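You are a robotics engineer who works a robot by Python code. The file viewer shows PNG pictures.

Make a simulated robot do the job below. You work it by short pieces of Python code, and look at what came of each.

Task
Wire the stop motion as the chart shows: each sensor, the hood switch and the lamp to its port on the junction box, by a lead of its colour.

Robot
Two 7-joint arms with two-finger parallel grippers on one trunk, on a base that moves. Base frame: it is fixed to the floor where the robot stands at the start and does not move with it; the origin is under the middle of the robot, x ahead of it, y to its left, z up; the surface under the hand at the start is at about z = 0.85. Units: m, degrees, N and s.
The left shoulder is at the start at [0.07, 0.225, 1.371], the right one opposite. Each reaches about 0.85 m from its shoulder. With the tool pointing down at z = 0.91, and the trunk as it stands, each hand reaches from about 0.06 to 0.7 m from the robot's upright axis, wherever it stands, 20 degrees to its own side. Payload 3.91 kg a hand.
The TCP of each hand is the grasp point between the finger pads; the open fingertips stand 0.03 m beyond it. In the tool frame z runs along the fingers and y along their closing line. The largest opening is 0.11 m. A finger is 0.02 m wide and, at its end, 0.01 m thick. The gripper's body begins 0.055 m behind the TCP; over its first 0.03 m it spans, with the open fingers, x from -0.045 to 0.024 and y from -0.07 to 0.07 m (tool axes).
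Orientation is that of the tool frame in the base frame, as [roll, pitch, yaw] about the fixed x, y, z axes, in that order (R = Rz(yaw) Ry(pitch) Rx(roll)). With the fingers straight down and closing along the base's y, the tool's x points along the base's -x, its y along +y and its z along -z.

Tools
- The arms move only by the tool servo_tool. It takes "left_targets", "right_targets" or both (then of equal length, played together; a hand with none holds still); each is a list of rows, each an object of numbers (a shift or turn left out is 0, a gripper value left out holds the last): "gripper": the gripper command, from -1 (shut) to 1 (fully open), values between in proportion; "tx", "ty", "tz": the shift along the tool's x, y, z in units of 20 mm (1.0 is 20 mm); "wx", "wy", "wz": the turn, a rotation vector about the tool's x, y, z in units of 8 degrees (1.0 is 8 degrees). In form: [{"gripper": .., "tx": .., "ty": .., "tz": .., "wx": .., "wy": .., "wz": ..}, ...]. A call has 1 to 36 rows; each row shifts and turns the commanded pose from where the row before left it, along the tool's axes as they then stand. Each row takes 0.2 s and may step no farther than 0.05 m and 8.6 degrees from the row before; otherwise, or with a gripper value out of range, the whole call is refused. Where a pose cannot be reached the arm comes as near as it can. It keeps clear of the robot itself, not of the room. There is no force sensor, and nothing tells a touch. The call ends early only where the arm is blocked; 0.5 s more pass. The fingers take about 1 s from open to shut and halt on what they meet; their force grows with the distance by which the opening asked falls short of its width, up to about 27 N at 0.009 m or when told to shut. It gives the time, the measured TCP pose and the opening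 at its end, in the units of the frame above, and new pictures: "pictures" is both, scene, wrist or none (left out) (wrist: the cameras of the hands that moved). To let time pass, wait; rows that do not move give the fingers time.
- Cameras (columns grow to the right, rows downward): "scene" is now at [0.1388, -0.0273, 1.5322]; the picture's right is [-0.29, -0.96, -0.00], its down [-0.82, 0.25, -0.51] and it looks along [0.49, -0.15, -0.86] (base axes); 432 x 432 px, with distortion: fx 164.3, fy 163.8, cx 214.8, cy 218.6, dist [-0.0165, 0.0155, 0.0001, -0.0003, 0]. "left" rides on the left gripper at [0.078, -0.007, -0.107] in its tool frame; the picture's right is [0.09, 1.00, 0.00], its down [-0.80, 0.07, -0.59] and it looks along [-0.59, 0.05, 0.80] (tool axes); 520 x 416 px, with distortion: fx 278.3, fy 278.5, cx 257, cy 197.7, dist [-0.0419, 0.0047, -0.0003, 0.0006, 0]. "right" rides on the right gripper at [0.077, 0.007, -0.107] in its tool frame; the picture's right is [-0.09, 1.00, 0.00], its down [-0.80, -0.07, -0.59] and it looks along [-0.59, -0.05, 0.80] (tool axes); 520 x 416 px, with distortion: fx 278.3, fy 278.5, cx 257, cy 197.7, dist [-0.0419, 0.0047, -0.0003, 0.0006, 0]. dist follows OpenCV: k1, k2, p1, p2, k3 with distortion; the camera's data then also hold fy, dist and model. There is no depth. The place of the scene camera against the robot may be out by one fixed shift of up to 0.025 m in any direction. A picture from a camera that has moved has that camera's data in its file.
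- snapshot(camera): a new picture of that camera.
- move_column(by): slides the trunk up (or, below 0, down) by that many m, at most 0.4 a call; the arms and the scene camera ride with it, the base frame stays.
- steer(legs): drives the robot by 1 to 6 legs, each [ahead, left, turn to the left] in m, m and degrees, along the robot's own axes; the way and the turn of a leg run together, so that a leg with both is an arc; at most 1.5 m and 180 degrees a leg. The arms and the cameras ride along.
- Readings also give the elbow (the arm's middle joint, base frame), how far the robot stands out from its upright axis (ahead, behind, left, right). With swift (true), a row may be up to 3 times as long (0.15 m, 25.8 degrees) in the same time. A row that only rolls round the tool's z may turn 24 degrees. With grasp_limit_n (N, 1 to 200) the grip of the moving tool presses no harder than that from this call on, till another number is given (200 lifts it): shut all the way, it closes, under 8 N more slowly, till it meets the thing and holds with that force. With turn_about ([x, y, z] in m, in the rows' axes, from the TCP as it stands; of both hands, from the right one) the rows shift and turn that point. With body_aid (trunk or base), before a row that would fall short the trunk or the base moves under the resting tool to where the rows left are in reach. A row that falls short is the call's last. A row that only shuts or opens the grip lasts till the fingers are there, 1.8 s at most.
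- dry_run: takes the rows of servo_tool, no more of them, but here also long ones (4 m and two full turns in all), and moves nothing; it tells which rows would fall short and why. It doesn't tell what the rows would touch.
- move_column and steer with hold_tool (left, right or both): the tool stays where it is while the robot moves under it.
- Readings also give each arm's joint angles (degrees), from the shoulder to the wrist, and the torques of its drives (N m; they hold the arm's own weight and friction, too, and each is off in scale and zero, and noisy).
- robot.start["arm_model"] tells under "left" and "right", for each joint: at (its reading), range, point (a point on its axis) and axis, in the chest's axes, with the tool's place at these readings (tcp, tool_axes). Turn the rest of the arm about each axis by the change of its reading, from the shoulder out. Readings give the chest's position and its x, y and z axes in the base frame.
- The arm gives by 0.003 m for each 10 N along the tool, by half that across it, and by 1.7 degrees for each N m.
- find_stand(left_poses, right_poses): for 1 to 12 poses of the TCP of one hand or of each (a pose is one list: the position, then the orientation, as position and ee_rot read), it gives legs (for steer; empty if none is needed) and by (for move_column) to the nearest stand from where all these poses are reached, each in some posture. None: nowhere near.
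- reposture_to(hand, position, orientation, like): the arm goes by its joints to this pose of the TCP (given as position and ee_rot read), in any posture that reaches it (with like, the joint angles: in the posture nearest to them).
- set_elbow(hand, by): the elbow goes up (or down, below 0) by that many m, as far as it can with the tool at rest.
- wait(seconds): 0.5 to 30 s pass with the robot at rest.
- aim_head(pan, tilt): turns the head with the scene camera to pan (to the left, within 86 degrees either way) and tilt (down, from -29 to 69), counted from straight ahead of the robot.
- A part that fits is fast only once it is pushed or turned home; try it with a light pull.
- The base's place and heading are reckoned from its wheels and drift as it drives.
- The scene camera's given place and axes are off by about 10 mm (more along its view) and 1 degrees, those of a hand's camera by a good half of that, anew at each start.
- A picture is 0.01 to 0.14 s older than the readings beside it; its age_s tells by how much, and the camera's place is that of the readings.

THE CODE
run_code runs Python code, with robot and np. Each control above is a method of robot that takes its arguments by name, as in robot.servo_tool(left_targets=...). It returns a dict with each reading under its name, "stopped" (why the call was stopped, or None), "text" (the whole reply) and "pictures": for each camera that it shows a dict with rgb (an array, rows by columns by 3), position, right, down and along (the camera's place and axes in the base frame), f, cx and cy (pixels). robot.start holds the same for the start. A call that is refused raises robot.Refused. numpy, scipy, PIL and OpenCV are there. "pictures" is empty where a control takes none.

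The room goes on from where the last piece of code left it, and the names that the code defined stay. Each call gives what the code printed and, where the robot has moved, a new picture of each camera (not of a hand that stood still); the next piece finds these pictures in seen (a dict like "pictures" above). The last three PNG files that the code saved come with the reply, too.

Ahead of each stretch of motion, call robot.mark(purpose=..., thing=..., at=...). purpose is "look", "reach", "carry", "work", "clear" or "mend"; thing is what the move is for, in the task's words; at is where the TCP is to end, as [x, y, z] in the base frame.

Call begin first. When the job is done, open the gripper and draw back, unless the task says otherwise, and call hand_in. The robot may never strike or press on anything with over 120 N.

Request:
begin()

```text
The code runs in /workdir/runs/start0.
time_s: 0.0
left_position: [0.2899, 0.1016, 0.9984]
left_ee_rot: [179.8, 0.0, -180.0]
left_gripper_width: 0.1101
left_joint angles: [-22.2, 5.7, -23.1, 132.4, -10.7, -110.0, 33.5]
left_joint torques: [2.14, -1.94, 0.04, 7.91, 0.0, -0.02, 0.0]
left_elbow: [-0.024, 0.2473, 1.0861]
right_position: [0.4487, -0.334, 1.1791]
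right_ee_rot: [179.9, 0.0, 179.9]
right_gripper_width: 0.11
right_joint angles: [-32.7, 128.9, 28.0, 110.0, -67.7, 25.9, 135.5]
right_joint torques: [8.2, 5.94, 4.57, -5.04, 0.02, 0.03, -0.06]
right_elbow: [0.1915, -0.4537, 1.5239]
trunk travel left (down, up): [-0.866, 0.074]
robot x, y, heading: [-0.0032, -0.0006, -0.1]
stands out: [0.502, 0.265, 0.313, 0.536]
chest position: [0.003, -0.0009, 1.3717]
chest axes: [[1.0, 0.0, -0.0025], [0.0, 1.0, 0.0012], [0.0025, -0.0012, 1.0]]
head pan, tilt: [-16.7, 58.9]
at 0 s; pictures: scene, right, left
```

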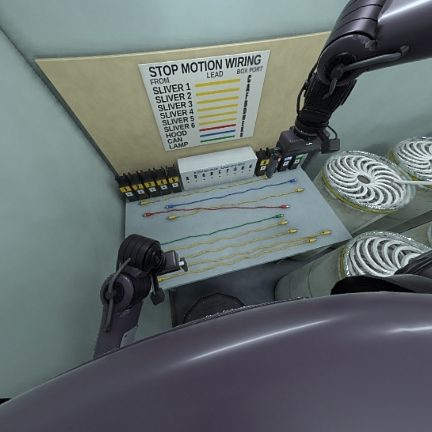

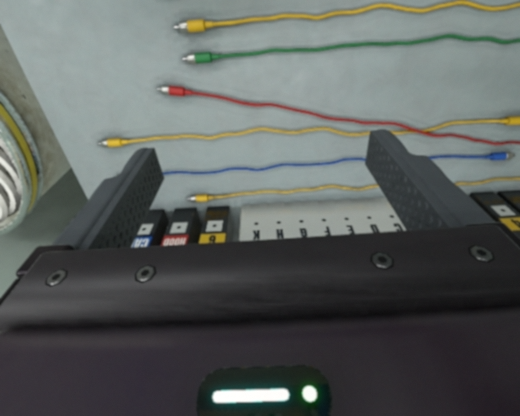

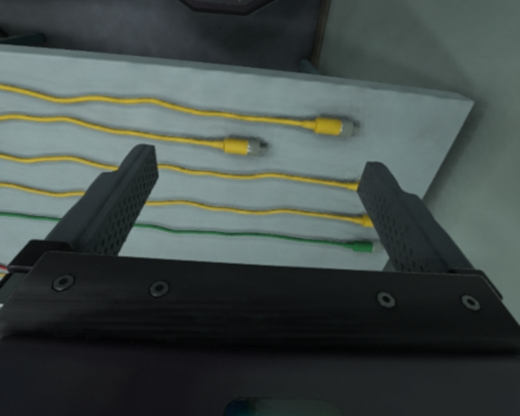

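```python
from PIL import Image
import cv2, json
print(robot.start.keys())
for k,v in robot.start.items():
    if k not in('pictures','text'): print(k, v)
P=robot.start['pictures']
for k,v in P.items():
    print(k,{a:(b if a!='rgb' else b.shape) for a,b in v.items()})
def up(img,box,s,name):
    im=Image.fromarray(img).crop(box); im=im.resize((im.width*s,im.height*s),Image.LANCZOS); im.save(name)
up(P['scene']['rgb'],(100,40,360,310),4,'a.png')
up(P['scene']['rgb'],(130,45,290,165),8,'b.png')
up(P['right']['rgb'],(0,0,520,280),2,'c.png')
```

```text
dict_keys(['stopped', 'text', 'time_s', 'left_position', 'left_ee_rot', 'left_gripper_width', 'left_joint angles', 'left_joint torques', 'left_elbow', 'right_position', 'right_ee_rot', 'right_gripper_width', 'right_joint angles', 'right_joint torques', 'right_elbow', 'trunk travel left (down, up)', 'robot x, y, heading', 'stands out', 'chest position', 'chest axes', 'head pan, tilt', 'pictures', 'arm_model'])
stopped None
time_s 0.0
left_position [0.2899, 0.1016, 0.9984]
left_ee_rot [179.8, 0.0, -180.0]
left_gripper_width 0.1101
left_joint angles [-22.2, 5.7, -23.1, 132.4, -10.7, -110.0, 33.5]
left_joint torques [2.14, -1.94, 0.04, 7.91, 0.0, -0.02, 0.0]
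left_elbow [-0.024, 0.2473, 1.0861]
right_position [0.4487, -0.334, 1.1791]
right_ee_rot [179.9, 0.0, 179.9]
right_gripper_width 0.11
right_joint angles [-32.7, 128.9, 28.0, 110.0, -67.7, 25.9, 135.5]
right_joint torques [8.2, 5.94, 4.57, -5.04, 0.02, 0.03, -0.06]
right_elbow [0.1915, -0.4537, 1.5239]
trunk travel left (down, up) [-0.866, 0.074]
robot x, y, heading [-0.0032, -0.0006, -0.1]
stands out [0.502, 0.265, 0.313, 0.536]
chest position [0.003, -0.0009, 1.3717]
chest axes [[1.0, 0.0, -0.0025], [0.0, 1.0, 0.0012], [0.0025, -0.0012, 1.0]]
head pan, tilt [-16.7, 58.9]
arm_model {'left': {'at': [-22.16, 5.74, -23.12, 132.38, -10.65, -110.03, 33.53], 'range': [[-66.0, 170.0], [-23.0, 147.0], [-147.0, 147.0], [2.0, 144.0], [-84.0, 84.0], [-115.0, 115.0], [-172.0, 172.0]], 'point': [[0.0665, 0.1566, 0.0002], [0.0665, 0.2266, 0.0001], [0.033, 0.2355, -0.0829], [-0.0286, 0.2485, -0.2843], [0.2252, 0.1433, -0.206], [0.2839, 0.1044, -0.18], [0.2841, 0.1044, -0.235]], 'axis': [[0.0, -1.0, 0.0012], [0.9271, -0.0005, -0.3749], [0.373, -0.0989, 0.9225], [-0.3985, -0.915, 0.063], [-0.2892, 0.1905, 0.9381], [-0.5525, -0.8335, -0.001], [-0.004, 0.0014, 1.0]], 'slides': [False, False, False, False, False, False, False], 'tcp': [0.2846, 0.1042, -0.37], 'tool_axes': [[-1.0, 0.0001, -0.004], [0.0001, 1.0, -0.0014], [0.004, -0.0014, -1.0]]}, 'right': {'at': [-32.74, 128.88, 28.05, 109.99, -67.72, 25.92, 135.5], 'range': [[-66.0, 170.0], [-23.0, 147.0], [-147.0, 147.0], [2.0, 144.0], [-84.0, 84.0], [-115.0, 115.0], [-172.0, 172.0]], 'point': [[0.0665, -0.1534, 0.0005], [0.0665, -0.2234, 0.0006], [0.097, -0.2934, 0.0483], [0.1868, -0.4508, 0.1562], [0.4186, -0.3086, 0.0685], [0.4423, -0.3317, 0.0012], [0.4425, -0.3318, -0.0538]], 'axis': [[0.0, -1.0, 0.0012], [-0.8425, 0.0006, 0.5388], [0.3382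, -0.7778, 0.5297], [-0.026, 0.555, 0.8315], [0.6394, -0.6301, 0.4406], [0.7012, 0.713, 0.0021], [0.0042, -0.0012, -1.0]], 'slides': [False, False, False, False, False, False, False], 'tcp': [0.443, -0.3319, -0.1888], 'tool_axes': [[-1.0, 0.0003, -0.0042], [0.0003, 1.0, -0.0012], [0.0042, -0.0012, -1.0]]}}
scene {'position': array([ 0.1388, -0.0273,  1.5322]), 'right': array([-2.873e-01, -9.578e-01, -4.000e-04]), 'down': array([-0.8214,  0.2466, -0.5143]), 'along': array([ 0.4927, -0.1474, -0.8576]), 'f': 164.3, 'cx': 214.8, 'cy': 218.6, 'fy': 163.8, 'dist': array([-0.0165,  0.0155,  0.0001, -0.0003,  0.    ]), 'model': 'radial', 'age_s': 0.048, 'rgb': (432, 432, 3)}
right {'position': array([ 0.3717, -0.3284,  1.2869]), 'right': array([8.840e-02, 9.961e-01, 7.000e-04]), 'down': array([ 0.8025, -0.0718,  0.5923]), 'along': array([ 0.5901, -0.0518, -0.8057]), 'f': 278.3, 'cx': 257.0, 'cy': 197.7, 'fy': 278.5, 'dist': array([-0.0419,  0.0047, -0.0003,  0.0006,  0.    ]), 'model': 'radial', 'age_s': 0.015, 'rgb': (416, 520, 3)}
left {'position': array([0.213 , 0.0956, 1.1062]), 'right': array([-8.720e-02,  9.962e-01,  1.000e-04]), 'down': array([0.8017, 0.0702, 0.5936]), 'along': array([ 0.5913,  0.0519, -0.8048]), 'f': 278.3, 'cx': 257.0, 'cy': 197.7, 'fy': 278.5, 'dist': array([-0.0419,  0.0047, -0.0003,  0.0006,  0.    ]), 'model': 'radial', 'age_s': 0.034, 'rgb': (416, 520, 3)}
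at 0 s; pictures: a.png, b.png, c.png
```

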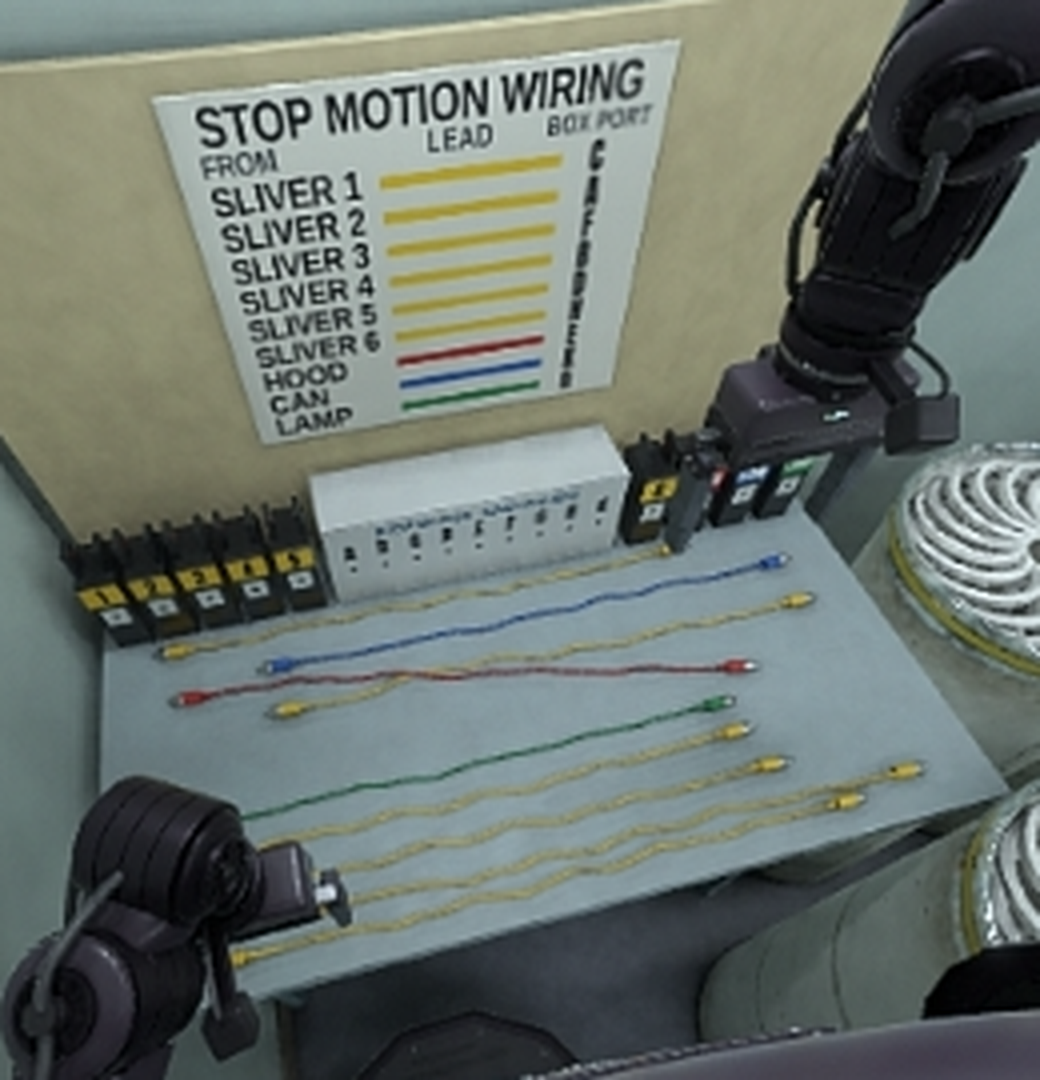

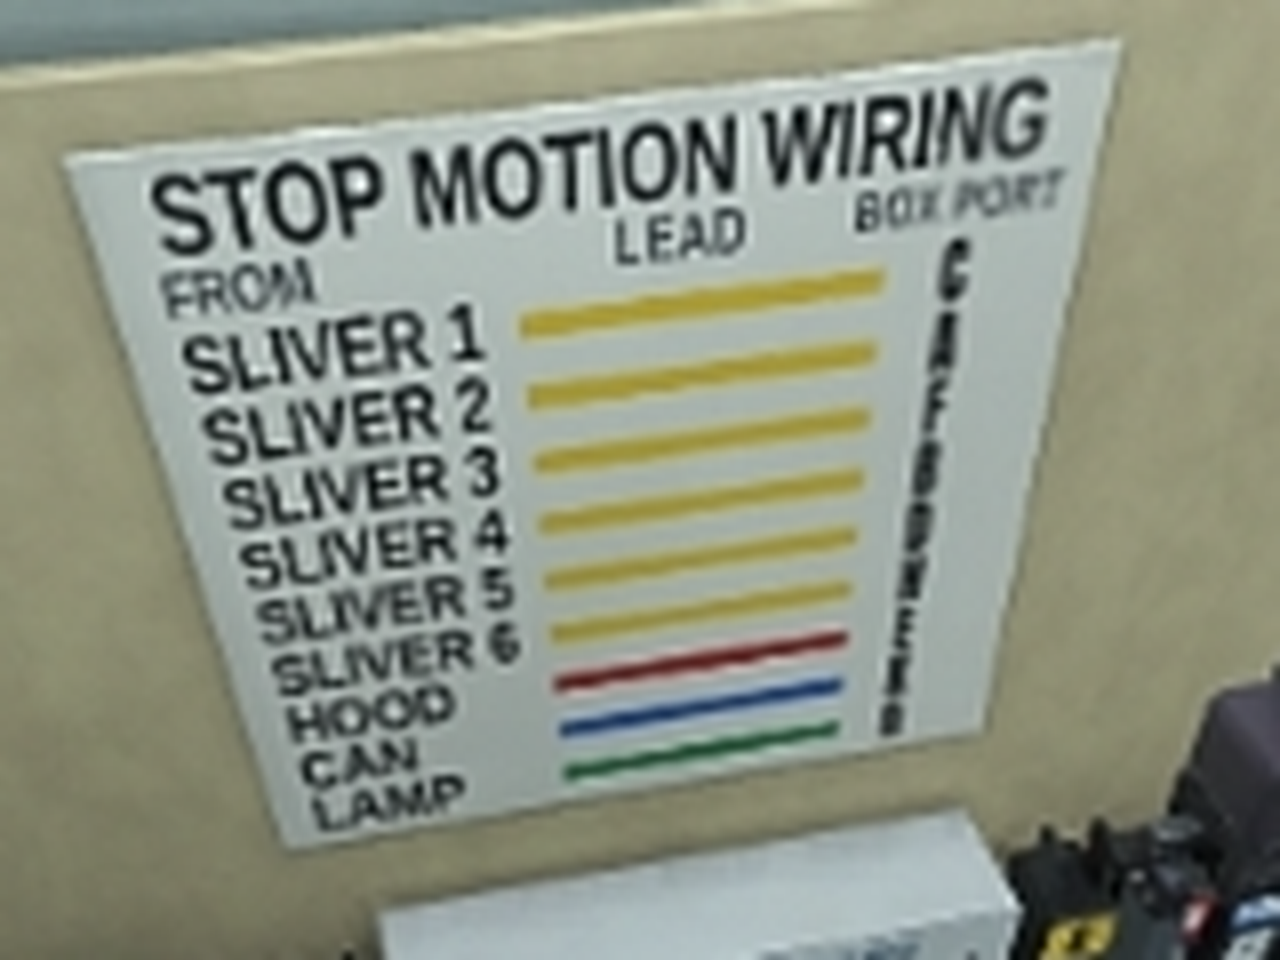

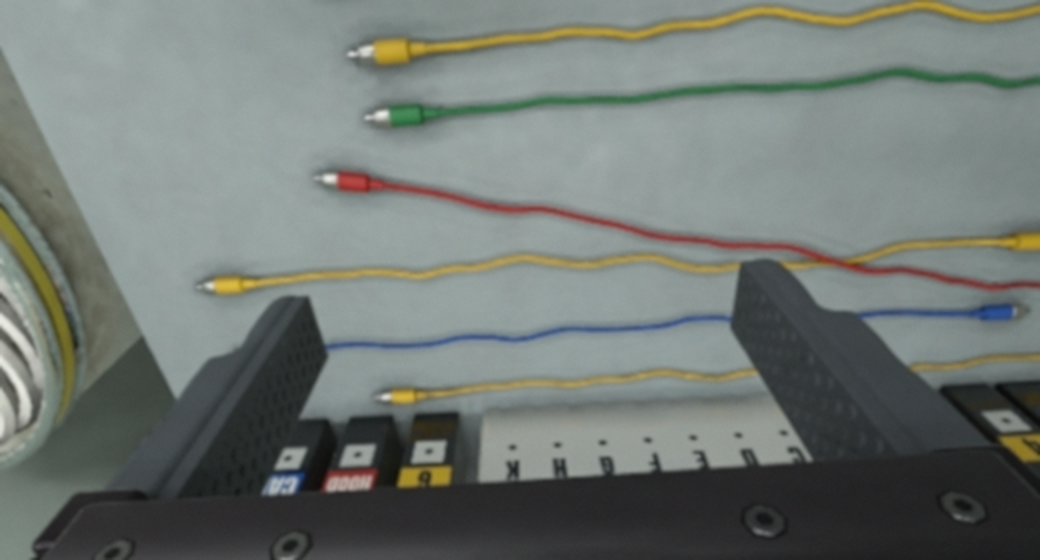

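```python
from scipy.spatial.transform import Rotation as Rot
def Kof(c): return np.array([[c['f'],0,c['cx']],[0,c.get('fy',c['f']),c['cy']],[0,0,1.]])
def Rof(c): return np.array([c['right'],c['down'],c['along']])
def ray(c,uv):
    p=cv2.undistortPoints(np.array([[uv]],float),Kof(c),np.array(c['dist'],float))[0,0]
    d=Rof(c).T@np.array([p[0],p[1],1.]); return d/np.linalg.norm(d)
def onz(c,uv,z):
    d=ray(c,uv); p=np.array(c['position']); return p+d*(z-p[2])/d[2]
def onplane(c,uv,p0,n):
    d=ray(c,uv); p=np.array(c['position']); return p+d*(np.dot(np.array(p0)-p,n))/np.dot(d,n)
def proj(c,X):
    X=np.atleast_2d(np.array(X,float)); Xc=(X-np.array(c['position']))@Rof(c).T
    uv,_=cv2.projectPoints(Xc,np.zeros(3),np.zeros(3),Kof(c),np.array(c['dist'],float)); return uv[:,0]
def tri(obs):
    A=np.zeros((3,3));b=np.zeros(3)
    for c,uv in obs:
        d=ray(c,uv);M=np.eye(3)-np.outer(d,d);A+=M;b+=M@np.array(c['position'])
    X=np.linalg.solve(A,b); return X,[np.round(proj(c,X)[0]-uv,1) for c,uv in obs]
np.set_printoptions(precision=4,suppress=True,linewidth=150)
S=P['scene'];Rr=P['right'];L=P['left']
def s4(u,v): return (100+u/4-0.375,40+v/4-0.375)
for n,uv in dict(tFR=(1008,792),tBR=(800,505),tBL=(105,650),tFL=(250,1000),y1L=(172,652),y1R=(660,551),bL=(278,665),bR=(772,562),rL=(190,698),rR=(738,666),y2L=(288,710),y2R=(797,600),gR=(715,704),y3R=(735,731),y4R=(770,764),y5R=(905,770),y6R=(845,801),y6L=(235,958),boxBL=(335,600),boxBR=(622,548),s1=(120,645),lamp=(775,518)).items():
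    print(n,onz(S,s4(*uv),0.855))
print('right')
for n,uv in dict(y3R=(196,26),gR=(203,58),rR=(176,91),y2R=(115,143),y1R=(201,198),bL=(498,156),boxBR=(241,206),).items():
    print(n,onz(Rr,uv,0.855))
print('left')
for n,uv in dict(y6L=(328,126),y5L=(237,146),gL=(363,247),corner=(473,100),edge=(0,47)).items():
    print(n,onz(L,uv,0.855))
print(tri([(S,s4(715,704)),(Rr,(203,58))]))
print(tri([(S,s4(797,600)),(Rr,(115,143))]))
print(tri([(S,s4(278,665)),(Rr,(498,156))]))
print('K',tri([(S,s4(599,521)),(Rr,(256.5,223.5))]))
print('6',tri([(S,s4(652,511)),(Rr,(214.5,226))]))
print('D',tri([(S,s4(447,551)),(Rr,(369.5,217.5))]))
up(L['rgb'],(0,0,520,280),2,'c.png')
up(Rr['rgb'],(120,180,520,250),4,'b.png')
up(S['rgb'],(110,135,320,210),7,'a.png')
```

```text
tFR [ 0.2543 -0.706   0.855 ]
tBR [ 0.7355 -0.7362  0.855 ]
tBL [0.7539 0.265  0.855 ]
tFL [0.2815 0.1405 0.855 ]
y1L [0.7257 0.1826 0.855 ]
y1R [ 0.7087 -0.4932  0.855 ]
bL [0.6661 0.0555 0.855 ]
bR [ 0.6443 -0.6351  0.855 ]
rL [0.6477 0.1663 0.855 ]
rR [ 0.4978 -0.5002  0.855 ]
y2L [0.5959 0.0539 0.855 ]
y2R [ 0.5726 -0.631   0.855 ]
gR [ 0.4551 -0.4451  0.855 ]
y3R [ 0.4141 -0.4498  0.855 ]
y4R [ 0.363 -0.467  0.855]
y5R [ 0.3113 -0.6121  0.855 ]
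y6R [ 0.2976 -0.5236  0.855 ]
y6L [0.3244 0.1496 0.855 ]
boxBL [ 0.7512 -0.0341  0.855 ]
boxBR [ 0.7295 -0.4438  0.855 ]
s1 [0.7566 0.2463 0.855 ]
lamp [ 0.7215 -0.6856  0.855 ]
right
y3R [ 0.3962 -0.4125  0.855 ]
gR [ 0.4363 -0.4108  0.855 ]
rR [ 0.4776 -0.4607  0.855 ]
y2R [ 0.5516 -0.5867  0.855 ]
y1R [ 0.6791 -0.464   0.855 ]
bL [0.6344 0.0802 0.855 ]
boxBR [ 0.7054 -0.3894  0.855 ]
left
y6L [0.3078 0.1714 0.855 ]
y5L [0.3361 0.0866 0.855 ]
gL [0.4649 0.256  0.855 ]
corner [0.2703 0.2982 0.855 ]
edge [ 0.2617 -0.1142  0.855 ]
(array([ 0.4232, -0.3985,  0.9279]), [array([-0.6, -0.3]), array([-1.7, -1.8])])
(array([ 0.4938, -0.5127,  0.9841]), [array([-1.1, -0.5]), array([-3.8, -2.8])])
(array([0.6205, 0.048 , 0.8971]), [array([0.9, 2. ]), array([1.7, 6. ])])
K (array([ 0.6496, -0.3519,  0.9871]), [array([0.6, 2. ]), array([1.1, 6.4])])
6 (array([ 0.6371, -0.4105,  0.9991]), [array([0.5, 1.8]), array([1.1, 6. ])])
D (array([ 0.6786, -0.1752,  0.9601]), [array([0.6, 2.2]), array([1.2, 6.6])])
at 0 s; pictures: c.png, b.png, a.png
```

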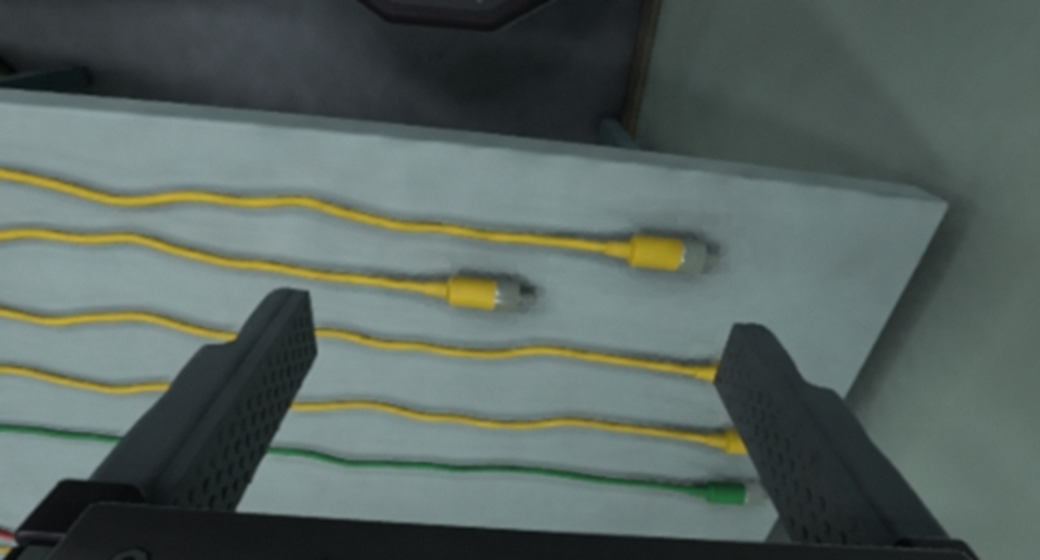

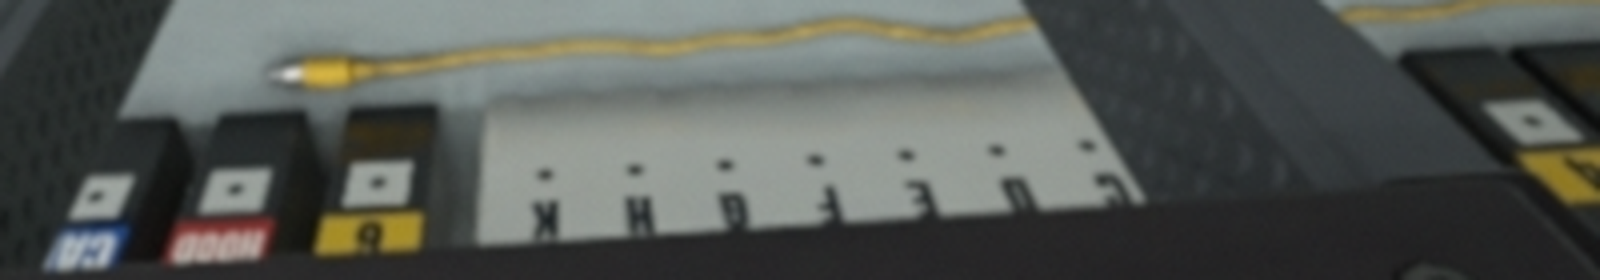

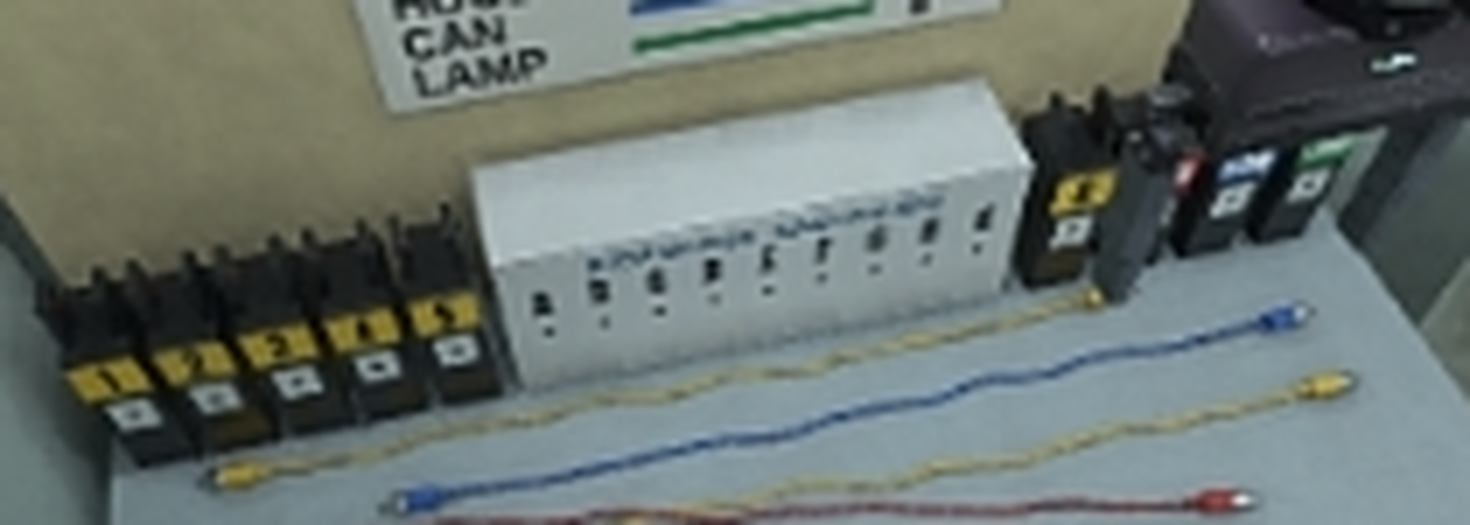

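```python
import time
up(S['rgb'],(130,120,432,345),4,'a.png')
def Rtool(yaw,tilt):
    # yaw: heading of the plug direction (deg, 0=+x); tilt: fingers lean toward that heading
    R0=np.array([[-1,0,0],[0,1,0],[0,0,-1.]])
    return Rot.from_euler('z',yaw,degrees=True).as_matrix()@Rot.from_euler('y',-tilt,degrees=True).as_matrix()@R0
def eul(R): return Rot.from_matrix(R).as_euler('xyz',degrees=True)
def Reul(e): return Rot.from_euler('xyz',e,degrees=True).as_matrix()
print(Rtool(0,30), eul(Rtool(0,30)))
def pose(p,yaw,tilt): return list(map(float,p))+list(map(float,eul(Rtool(yaw,tilt))))
for tilt in (0,15,30):
    print(tilt)
    r=robot.find_stand(left_poses=[pose((0.68,0.27,0.935),0,tilt),pose((0.68,0.0,0.935),0,tilt),pose((0.68,0.2,0.885),90,tilt),pose((0.31,0.17,0.885),90,tilt)],
       right_poses=[pose((0.68,-0.03,0.935),0,tilt),pose((0.68,-0.63,0.935),0,tilt),pose((0.68,-0.46,0.885),-90,tilt),pose((0.3,-0.5,0.885),-90,tilt)])
    print(r)
    r=robot.find_stand(left_poses=[pose((0.68,0.27,0.935),0,tilt),pose((0.68,-0.36,0.935),0,tilt),pose((0.68,0.2,0.885),90,tilt),pose((0.31,0.17,0.885),90,tilt)],
       right_poses=[pose((0.68,-0.03,0.935),0,tilt),pose((0.68,-0.63,0.935),0,tilt),pose((0.68,-0.46,0.885),-90,tilt),pose((0.3,-0.5,0.885),-90,tilt)])
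    print(r)
for uv in [(338,262),(345,243),(385,232),(360,280),(305,280),(277,283),(275,295)]:
    print(uv,[onz(S,uv,z) for z in (0.0,0.9)])
```

```text
[[-0.866  0.     0.5  ]
 [ 0.     1.     0.   ]
 [-0.5    0.    -0.866]] [180.  30. 180.]
0
{'stopped': None, 'text': 'legs: [[0.3, -0.075, 0.0]]\nby: 0.0', 'legs': [[0.3, -0.075, 0.0]], 'by': 0.0, 'pictures': {}}
{'stopped': None, 'text': 'legs: None\nby: None', 'legs': None, 'by': None, 'pictures': {}}
15
{'stopped': None, 'text': 'legs: [[0.225, -0.075, 0.0]]\nby: 0.0', 'legs': [[0.225, -0.075, 0.0]], 'by': 0.0, 'pictures': {}}
{'stopped': None, 'text': 'legs: None\nby: None', 'legs': None, 'by': None, 'pictures': {}}
30
{'stopped': None, 'text': 'legs: [[0.15, -0.075, 0.0]]\nby: -0.1', 'legs': [[0.15, -0.075, 0.0]], 'by': -0.1, 'pictures': {}}
{'stopped': None, 'text': 'legs: None\nby: None', 'legs': None, 'by': None, 'pictures': {}}
(338, 262) [array([ 0.2276, -1.2649,  0.    ]), array([ 0.1754, -0.5379,  0.9   ])]
(345, 243) [array([ 0.37  , -1.4585,  0.    ]), array([ 0.2342, -0.6178,  0.9   ])]
(385, 232) [array([ 0.3563, -1.9341,  0.    ]), array([ 0.2285, -0.8141,  0.9   ])]
(360, 280) [array([ 0.0361, -1.3443,  0.    ]), array([ 0.0964, -0.5707,  0.9   ])]
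(305, 280) [array([ 0.1752, -0.8767,  0.    ]), array([ 0.1538, -0.3778,  0.9   ])]
(277, 283) [array([ 0.2246, -0.6255,  0.    ]), array([ 0.1742, -0.2741,  0.9   ])]
(275, 295) [array([ 0.1421, -0.5634,  0.    ]), array([ 0.1401, -0.2485,  0.9   ])]
at 0 s; pictures: scene, a.png
```

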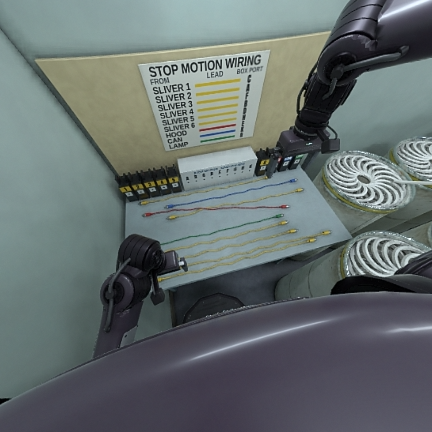

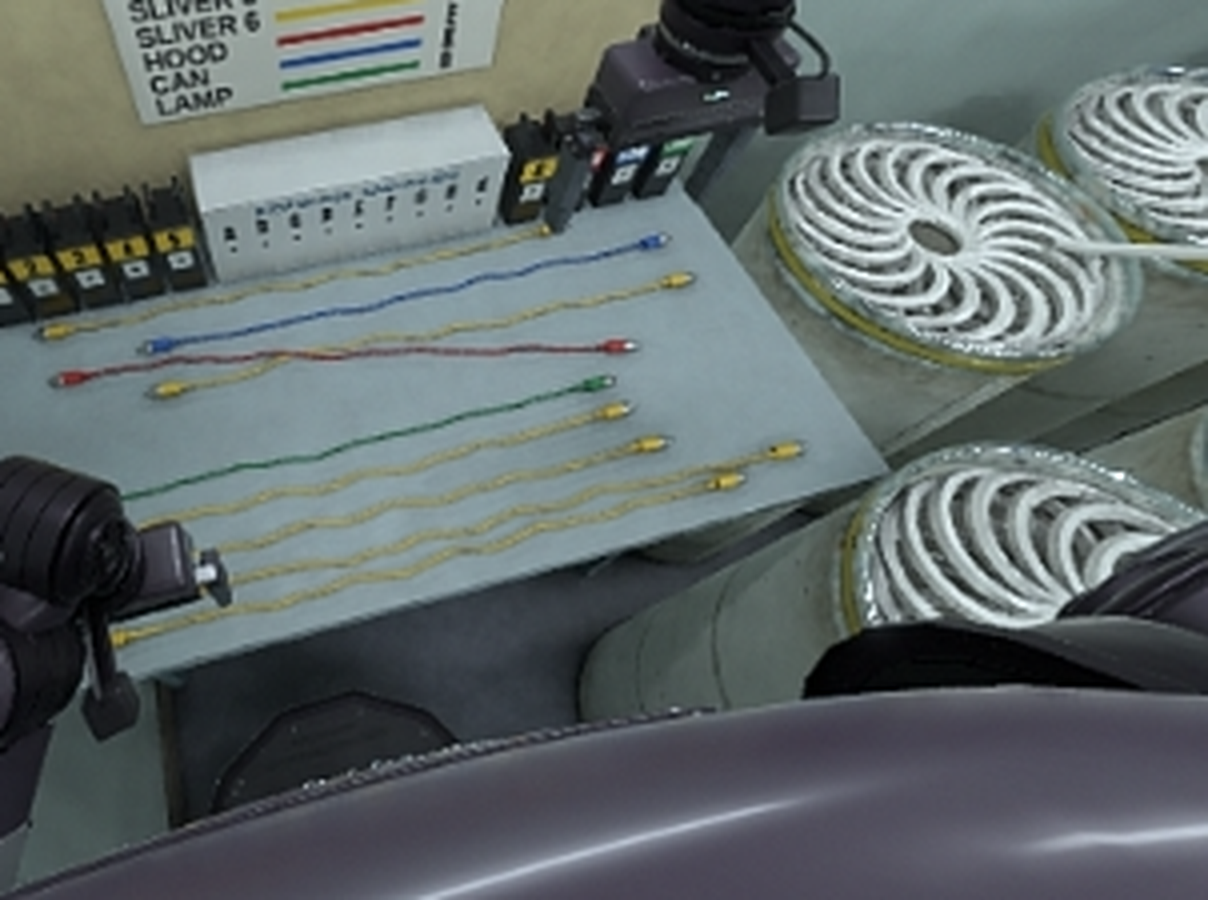

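```python
from scipy.optimize import least_squares
AM=robot.start['arm_model']
def fk(side,q,pts=False):
    m=AM[side]; T=np.eye(4); out=[]
    for i in range(7):
        a=np.array(m['axis'][i]);a=a/np.linalg.norm(a);p=np.array(m['point'][i])
        out.append(T[:3,:3]@p+T[:3,3])
        R=cv2.Rodrigues(a*np.radians(q[i]-m['at'][i]))[0]
        Ti=np.eye(4);Ti[:3,:3]=R;Ti[:3,3]=p-R@p;T=T@Ti
    p=T[:3,:3]@np.array(m['tcp'])+T[:3,3];R=T[:3,:3]@np.array(m['tool_axes']).T
    return (p,R,np.array(out)) if pts else (p,R)
def ik(side,p,R,chest,q0=None,w=0.0005):
    rg=np.array(AM[side]['range']); q0=np.array(q0 if q0 is not None else AM[side]['at'],float)
    q0=np.clip(q0,rg[:,0]+1,rg[:,1]-1)
    def f(q):
        a,B=fk(side,q)
        return np.r_[(a+chest-p)*100,cv2.Rodrigues(B@R.T)[0][:,0]*20,(q-q0)*w]
    s=least_squares(f,q0,bounds=(rg[:,0],rg[:,1]),max_nfev=60)
    return s.x,np.linalg.norm(s.fun[:6])
print('base front',tri([(S,(217.5,293)),(L,(228,14))]))
print([onz(S,(217.5,293),z) for z in (0.2,0.3,0.4)],[onz(L,(228,14),z) for z in (0.2,0.3,0.4)])
def s7(u,v): return (110+u/7-0.43,135+v/7-0.43)
x0=onz(S,s7(520,388),0.85); x1=onz(S,s7(1005,293),0.85); print(x0,x1)
n=np.cross(x1-x0,[0,0,1]);n/=np.linalg.norm(n)
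for nm,uv in dict(boxTL=(492,268),boxTR=(1032,163),A=(548,331),K=(977,247),s5=(457,351),s1=(135,414),s5top=(440,293),s1top=(105,365),s6=(1070,234),lamp=(1308,186),s1bot=(165,462),s5bot=(475,398)).items():
    print(nm,onplane(S,s7(*uv),x0,n))
print(onz(S,s7(470,170),0.98),onz(S,s7(447,208),0.98))
for side in('left','right'):
    p,R,pts=fk(side,AM[side]['at'],True); print(np.linalg.norm(pts[3]-pts[1]),np.linalg.norm(pts[5]-pts[3]),np.linalg.norm(p-pts[5]))
```

```text
base front (array([ 0.3274, -0.0844, -0.5537]), [array([-2.6,  3.7]), array([-8.1,  5.8])])
[array([ 0.2777, -0.0895,  0.2   ]), array([ 0.2673, -0.0848,  0.3   ]), array([ 0.2569, -0.0801,  0.4   ])] [array([0.2598, 0.0194, 0.2   ]), array([0.2546, 0.0278, 0.3   ]), array([0.2495, 0.0362, 0.4   ])]
[ 0.7524 -0.0361  0.85  ] [ 0.7386 -0.4366  0.85  ]
boxTL [ 0.7524 -0.037   0.9735]
boxTR [ 0.7388 -0.4299  0.9801]
A [ 0.7514 -0.0658  0.9047]
K [ 0.7398 -0.4013  0.9074]
s5 [0.7537 0.0018 0.9021]
s1 [0.7616 0.23   0.9011]
s5top [0.7537 0.0015 0.9599]
s1top [0.7615 0.2276 0.9514]
s6 [ 0.7371 -0.4801  0.9026]
lamp [ 0.73   -0.6866  0.906 ]
s1bot [0.7616 0.2322 0.8459]
s5bot [ 0.7536 -0.001   0.8488]
[ 0.848  -0.0397  0.98  ] [ 0.813  -0.0174  0.98  ]
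0.30067753491074123 0.35958246620212175 0.19000139473172295
0.3006562987865047 0.32169870997565414 0.19000139473172295
at 0 s; pictures: none, as the robot has not moved
```

```python
TILT=20
def tcp_for(plug,yaw,tilt=TILT,d=0.026):
    R=Rtool(yaw,tilt); return np.array(plug)-d*R[:,2],R
Lp=[((0.688,0.25,0.905),0),((0.688,0.03,0.905),0),((0.688,-0.2,0.905),0),((0.688,-0.36,0.905),0),((0.63,0.18,0.857),90),((0.46,0.256,0.857),90),((0.31,0.17,0.857),90),((0.336,0.087,0.857),90)]
Rp=[((0.688,-0.03,0.905),0),((0.688,-0.25,0.905),0),((0.688,-0.44,0.905),0),((0.688,-0.64,0.905),0),((0.62,-0.59,0.857),-90),((0.44,-0.41,0.857),-90),((0.3,-0.57,0.857),-90),((0.29,-0.48,0.857),-90)]
def best(side,p,R,chest):
    rg=np.array(AM[side]['range']); b=None
    for q0 in ([20,30,0,80,0,-60,0],[20,70,-40,80,40,-60,0],[20,70,40,80,-40,-60,0]):
        q,e=ik(side,p,R,chest,q0)
        m=np.min(np.minimum(q-rg[:,0],rg[:,1]-q))
        sc=m if e<0.05 else -e
        if b is None or sc>b[0]: b=(sc,q)
    return b
t=time.time()
for bx,by,dz in [(0.08,-0.17,-0.1),(0.12,-0.17,-0.1),(0.08,-0.17,-0.15),(0.12,-0.17,-0.05)]:
    ch=np.array([bx+0.003,by,1.3717+dz]); print(bx,by,dz)
    for side,PP in(('left',Lp),('right',Rp)):
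        for pl,yaw in PP:
            p,R=tcp_for(pl,yaw); sc,q=best(side,p,R,ch); print('  ',side,pl,yaw,round(sc,1),np.round(q))
print(time.time()-t)
```

```text
0.08 -0.17 -0.1
   left (0.688, 0.25, 0.905) 0 25.7 [ 30.   7.  32.  77. -40. -89.   7.]
   left (0.688, 0.03, 0.905) 0 22.8 [ 20.  -0.  -2.  91. -11. -91.  13.]
   left (0.688, -0.2, 0.905) 0 14.9 [ 33.  -8. -31.  73. -11. -88.  44.]
   left (0.688, -0.36, 0.905) 0 -1.6 [ 54. -23. -45.  39. -33. -72.  81.]
   left (0.63, 0.18, 0.857) 90 12.6 [  22.   18.  -12.   81.    5. -102.   89.]
   left (0.46, 0.256, 0.857) 90 12.2 [ -13.   25.    4.  113.   24. -103.   68.]
   left (0.31, 0.17, 0.857) 90 5.3 [-42.  48. -15. 139.  51. -99.  82.]
   left (0.336, 0.087, 0.857) 90 7.2 [ -31.   33.  -17.  137.   -0. -107.  121.]
   right (0.688, -0.03, 0.905) 0 3.7 [ 46. -19. -39.  50. -20. -81.  63.]
   right (0.688, -0.25, 0.905) 0 21.2 [ 25.  -2. -20.  85.  -5. -91.  24.]
   right (0.688, -0.44, 0.905) 0 23.0 [ 22.  -0.  14.  88. -33. -91.  19.]
   right (0.688, -0.64, 0.905) 0 27.8 [ 33.  12.  36.  70. -41. -87.   3.]
   right (0.62, -0.59, 0.857) -90 15.9 [ 19.  20.  -2.  81.  -0. -99.  85.]
   right (0.44, -0.41, 0.857) -90 2.4 [  -7.   25.  -23.  121.    5. -113.  111.]
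   right (0.3, -0.57, 0.857) -90 7.0 [-49.  22.   8. 137.  39. -92.  62.]
   right (0.29, -0.48, 0.857) -90 2.4 [-41.  55. -24. 142.  48. -98.  96.]
0.12 -0.17 -0.1
   left (0.688, 0.25, 0.905) 0 21.9 [ 22.   1.  29.  91.   1. -93. -30.]
   left (0.688, 0.03, 0.905) 0 21.7 [ 13.   1.  -4. 100.  -0. -93.   5.]
   left (0.688, -0.2, 0.905) 0 17.5 [ 27.  -5. -36.  83.  -1. -92.  38.]
   left (0.688, -0.36, 0.905) 0 -0.4 [ 48. -23. -45.  47. -31. -81.  80.]
   left (0.63, 0.18, 0.857) 90 10.3 [  14.   20.  -10.   91.    6. -105.   89.]
   left (0.46, 0.256, 0.857) 90 13.9 [ -21.   22.   10.  120.   19. -101.   70.]
   left (0.31, 0.17, 0.857) 90 1.4 [-51.  54. -18. 143.  60. -93.  82.]
   left (0.336, 0.087, 0.857) 90 4.7 [  17.   63.  -87.  139.   66. -109.  107.]
   right (0.688, -0.03, 0.905) 0 6.2 [ 38. -17. -43.  63. -10. -88.  55.]
   right (0.688, -0.25, 0.905) 0 21.7 [ 18.   1. -23.  95.  -0. -93.  23.]
   right (0.688, -0.44, 0.905) 0 21.7 [ 13.  -1.   8. 100.  -1. -93.  -7.]
   right (0.688, -0.64, 0.905) 0 22.9 [ 29.   7.  44.  80. -47. -92.   3.]
   right (0.62, -0.59, 0.857) -90 13.9 [  11.   21.    1.   90.    3. -101.   82.]
   right (0.44, -0.41, 0.857) -90 3.3 [ -15.   27.  -21.  127.    2. -112.  116.]
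   right (0.3, -0.57, 0.857) -90 3.4 [-57.  17.   8. 141.  47. -86.  52.]
   right (0.29, -0.48, 0.857) -90 0.3 [  1.  73. -83. 144.  82. -96.  93.]
0.08 -0.17 -0.15
   left (0.688, 0.25, 0.905) 0 18.1 [ 31.   5.  27.  85.  -5. -97. -22.]
   left (0.688, 0.03, 0.905) 0 16.7 [ 24.  -1.  -2.  95.  -5. -98.   7.]
   left (0.688, -0.2, 0.905) 0 13.3 [ 35. -10. -33.  77.   6. -95.  28.]
   left (0.688, -0.36, 0.905) 0 -1.8 [ 57. -23. -41.  43. -42. -77.  87.]
   left (0.63, 0.18, 0.857) 90 5.7 [  24.   19.  -11.   87.    6. -109.   87.]
   left (0.46, 0.256, 0.857) 90 4.8 [ -11.   23.   10.  119.   12. -110.   73.]
   left (0.31, 0.17, 0.857) 90 -0.2 [  -8.   75.  -54.  144.   84. -112.   77.]
   left (0.336, 0.087, 0.857) 90 -0.1 [ -30.   30.  -14.  144.   -0. -115.  117.]
   right (0.688, -0.03, 0.905) 0 1.6 [ 45. -21. -38.  57.   0. -89.  42.]
   right (0.688, -0.25, 0.905) 0 17.4 [ 28.  -3. -20.  89.   3. -98.  18.]
   right (0.688, -0.44, 0.905) 0 16.7 [ 24.  -1.   9.  94.  -9. -98.  -0.]
   right (0.688, -0.64, 0.905) 0 19.5 [ 35.   9.  32.  78.  -5. -95. -28.]
   right (0.62, -0.59, 0.857) -90 9.0 [  21.   22.   -1.   86.    3. -106.   81.]
   right (0.44, -0.41, 0.857) -90 -1.7 [ -10.   23.  -17.  128.    0. -115.  111.]
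   right (0.3, -0.57, 0.857) -90 0.3 [ -49.   57.   -3.  142.   84. -107.   52.]
   right (0.29, -0.48, 0.857) -90 -1.5 [  28.   73.  -94.  144.   84. -115.   89.]
0.12 -0.17 -0.05
   left (0.688, 0.25, 0.905) 0 27.9 [ 21.   5.  35.  82. -40. -84.   5.]
   left (0.688, 0.03, 0.905) 0 25.7 [ 12.   3.   0.  93. -33. -85.  33.]
   left (0.688, -0.2, 0.905) 0 19.8 [ 28.  -3. -36.  77. -22. -85.  58.]
   left (0.688, -0.36, 0.905) 0 -0.4 [ 48. -23. -50.  40. -27. -72.  80.]
   left (0.63, 0.18, 0.857) 90 17.7 [ 13.  19. -12.  85.   7. -97.  90.]
   left (0.46, 0.256, 0.857) 90 22.0 [-22.  18.  10. 114.  11. -93.  77.]
   left (0.31, 0.17, 0.857) 90 10.7 [-46.  44. -22. 133.  62. -86.  74.]
   left (0.336, 0.087, 0.857) 90 13.2 [   1.   57.  -74.  130.   64. -102.  103.]
   right (0.688, -0.03, 0.905) 0 7.7 [ 40. -15. -46.  56. -22. -79.  70.]
   right (0.688, -0.25, 0.905) 0 25.1 [ 16.   2. -22.  90. -10. -86.  33.]
   right (0.688, -0.44, 0.905) 0 24.0 [ 12.   1.  13.  93. -33. -85.  21.]
   right (0.688, -0.64, 0.905) 0 31.3 [ 24.   8.  40.  76. -35. -84.  -5.]
   right (0.62, -0.59, 0.857) -90 21.2 [ 10.  20.  -0.  84.   1. -94.  86.]
   right (0.44, -0.41, 0.857) -90 11.2 [ -16.   28.  -24.  120.    1. -104.  119.]
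   right (0.3, -0.57, 0.857) -90 13.8 [-46.   5.   5. 130.  68. -76.  23.]
   right (0.29, -0.48, 0.857) -90 8.4 [-43.  55. -35. 136.  58. -87.  93.]
29.85657024383545
at 0 s; pictures: none, as the robot has not moved
```

```python
robot.mark(purpose="look",thing="room beside the base, sliver cans",at=robot.start['right_position'])
r=robot.aim_head(pan=-55,tilt=60)
S1=r['pictures']['scene']; print(r['text'])
up(S1['rgb'],(0,0,432,432),3,'a.png')
```

```text
time_s: 1.4
left_position: [0.2903, 0.1018, 0.9981]
left_ee_rot: [179.8, 0.0, -180.0]
left_gripper_width: 0.1101
left_joint angles: [-22.1, 5.7, -23.1, 132.3, -10.6, -110.1, 33.5]
left_joint torques: [2.23, -2.11, -0.17, 7.95, 0.0, -0.01, 0.06]
left_elbow: [-0.0257, 0.2456, 1.0879]
right_position: [0.4488, -0.334, 1.1791]
right_ee_rot: [179.9, -0.1, 179.9]
right_gripper_width: 0.11
right_joint angles: [-32.8, 128.9, 28.1, 109.9, -67.7, 26.0, 135.5]
right_joint torques: [8.48, 5.58, 4.14, -4.84, 0.0, 0.02, -0.05]
right_elbow: [0.1915, -0.4537, 1.5239]
trunk travel left (down, up): [-0.866, 0.074]
robot x, y, heading: [-0.0032, -0.0006, -0.1]
stands out: [0.502, 0.265, 0.313, 0.536]
chest position: [0.003, -0.0009, 1.3717]
chest axes: [[1.0, 0.0, -0.0025], [0.0, 1.0, 0.0012], [0.0025, -0.0012, 1.0]]
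head pan, tilt: [-55.1, 60.1]
at 1 s; pictures: scene, a.png
```

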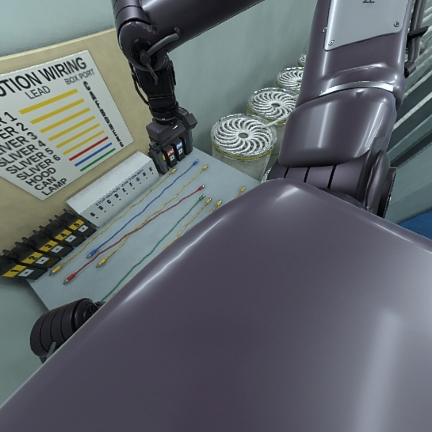

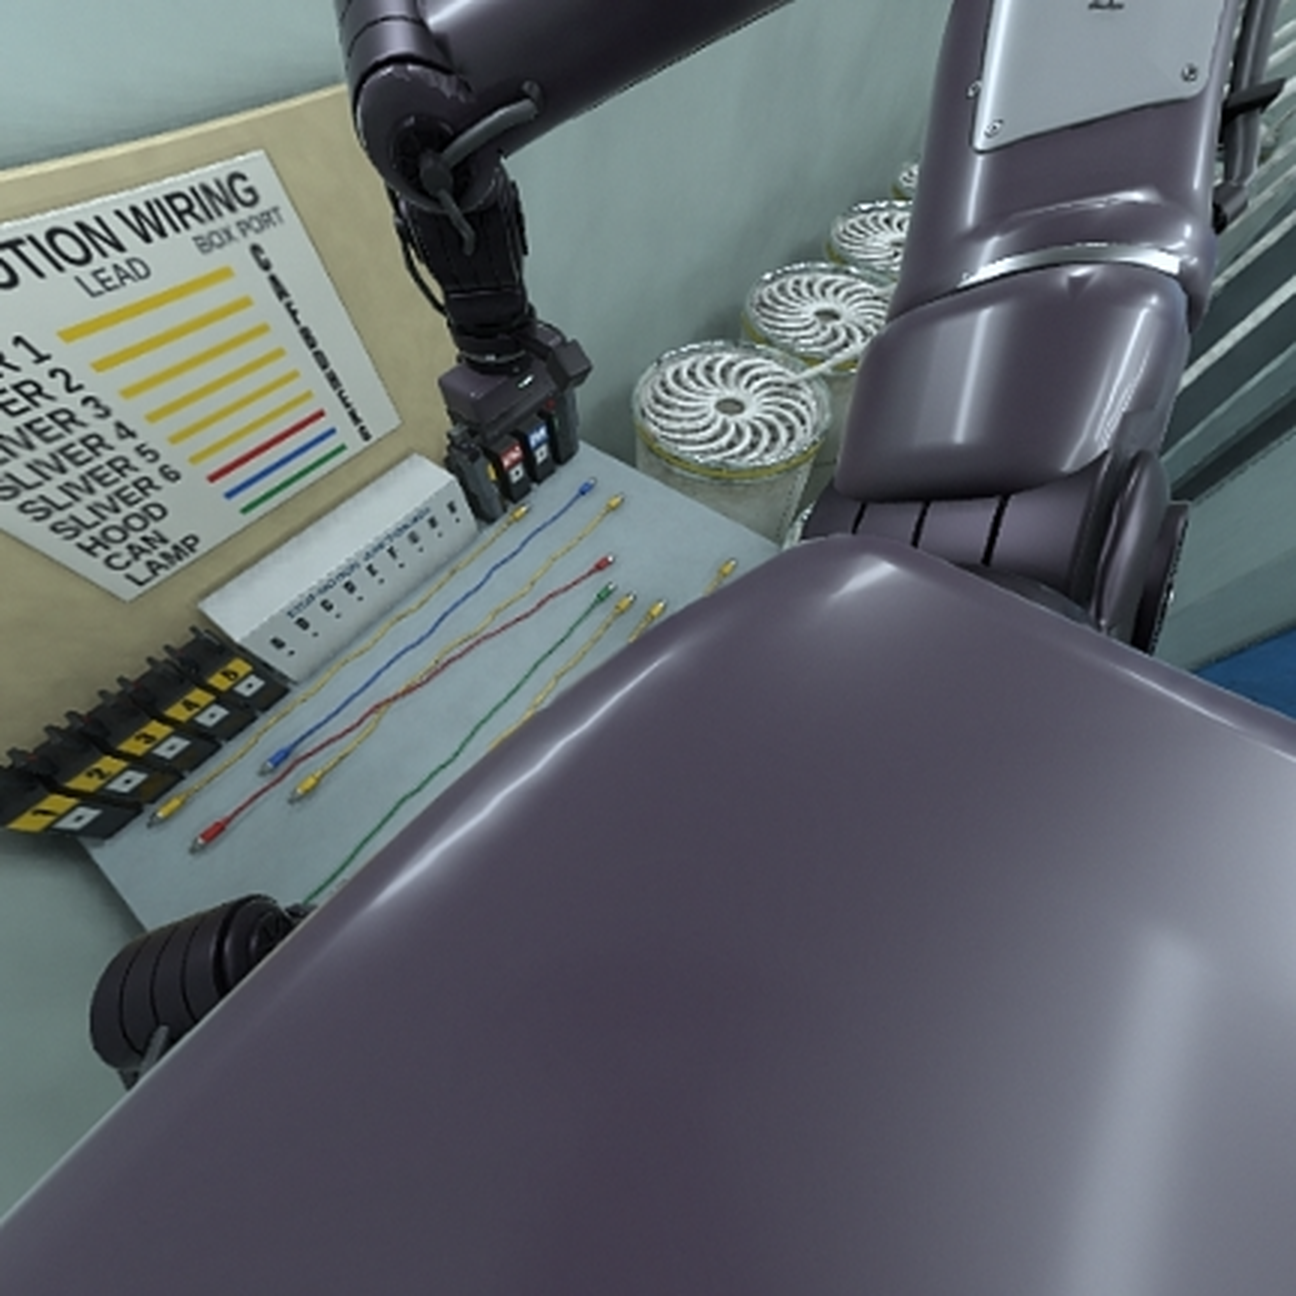

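```python
def rectify(c,x,yr,zr,res=0.0005):
    ys=np.arange(yr[0],yr[1],-res);zs=np.arange(zr[0],zr[1],-res)
    Y,Z=np.meshgrid(ys,zs);X=np.stack([np.full(Y.size,x),Y.ravel(),Z.ravel()],1)
    uv=proj(c,X).astype(np.float32).reshape(Y.shape+(2,))
    return cv2.remap(c['rgb'],uv[...,0],uv[...,1],cv2.INTER_CUBIC)
a=rectify(S,0.82,(-0.3,-0.55),(1.42,0.98));b=rectify(S1,0.82,(-0.3,-0.55),(1.42,0.98))
Image.fromarray(np.hstack([a,b])).save('a.png')
print(S1['position'])
pts=[(338,262),(341,250),(350,240),(365,233),(385,232),(405,236),(420,245),(340,275)]
for z in (0.8,0.9,1.0):
    Q=np.array([onz(S,p,z)[:2] for p in pts]); A=np.c_[2*Q,np.ones(len(Q))]; s=np.linalg.lstsq(A,(Q**2).sum(1),rcond=None)[0]; print(z,s[:2],np.sqrt(s[2]+s[0]**2+s[1]**2))
print([onz(S,p,0.0) for p in [(275,298),(275,290),(278,283),(284,276)]])
```

```text
[ 0.1035 -0.0728  1.5304]
0.8 [ 0.011  -0.8188] 0.25947470389942584
0.9 [ 0.0285 -0.7107] 0.22403702240537424
1.0 [ 0.0459 -0.6026] 0.18859934091132807
[array([ 0.1211, -0.5526,  0.    ]), array([ 0.1778, -0.5819,  0.    ]), array([ 0.222, -0.634,  0.   ]), array([ 0.2602, -0.7143,  0.    ])]
at 1 s; pictures: a.png
```

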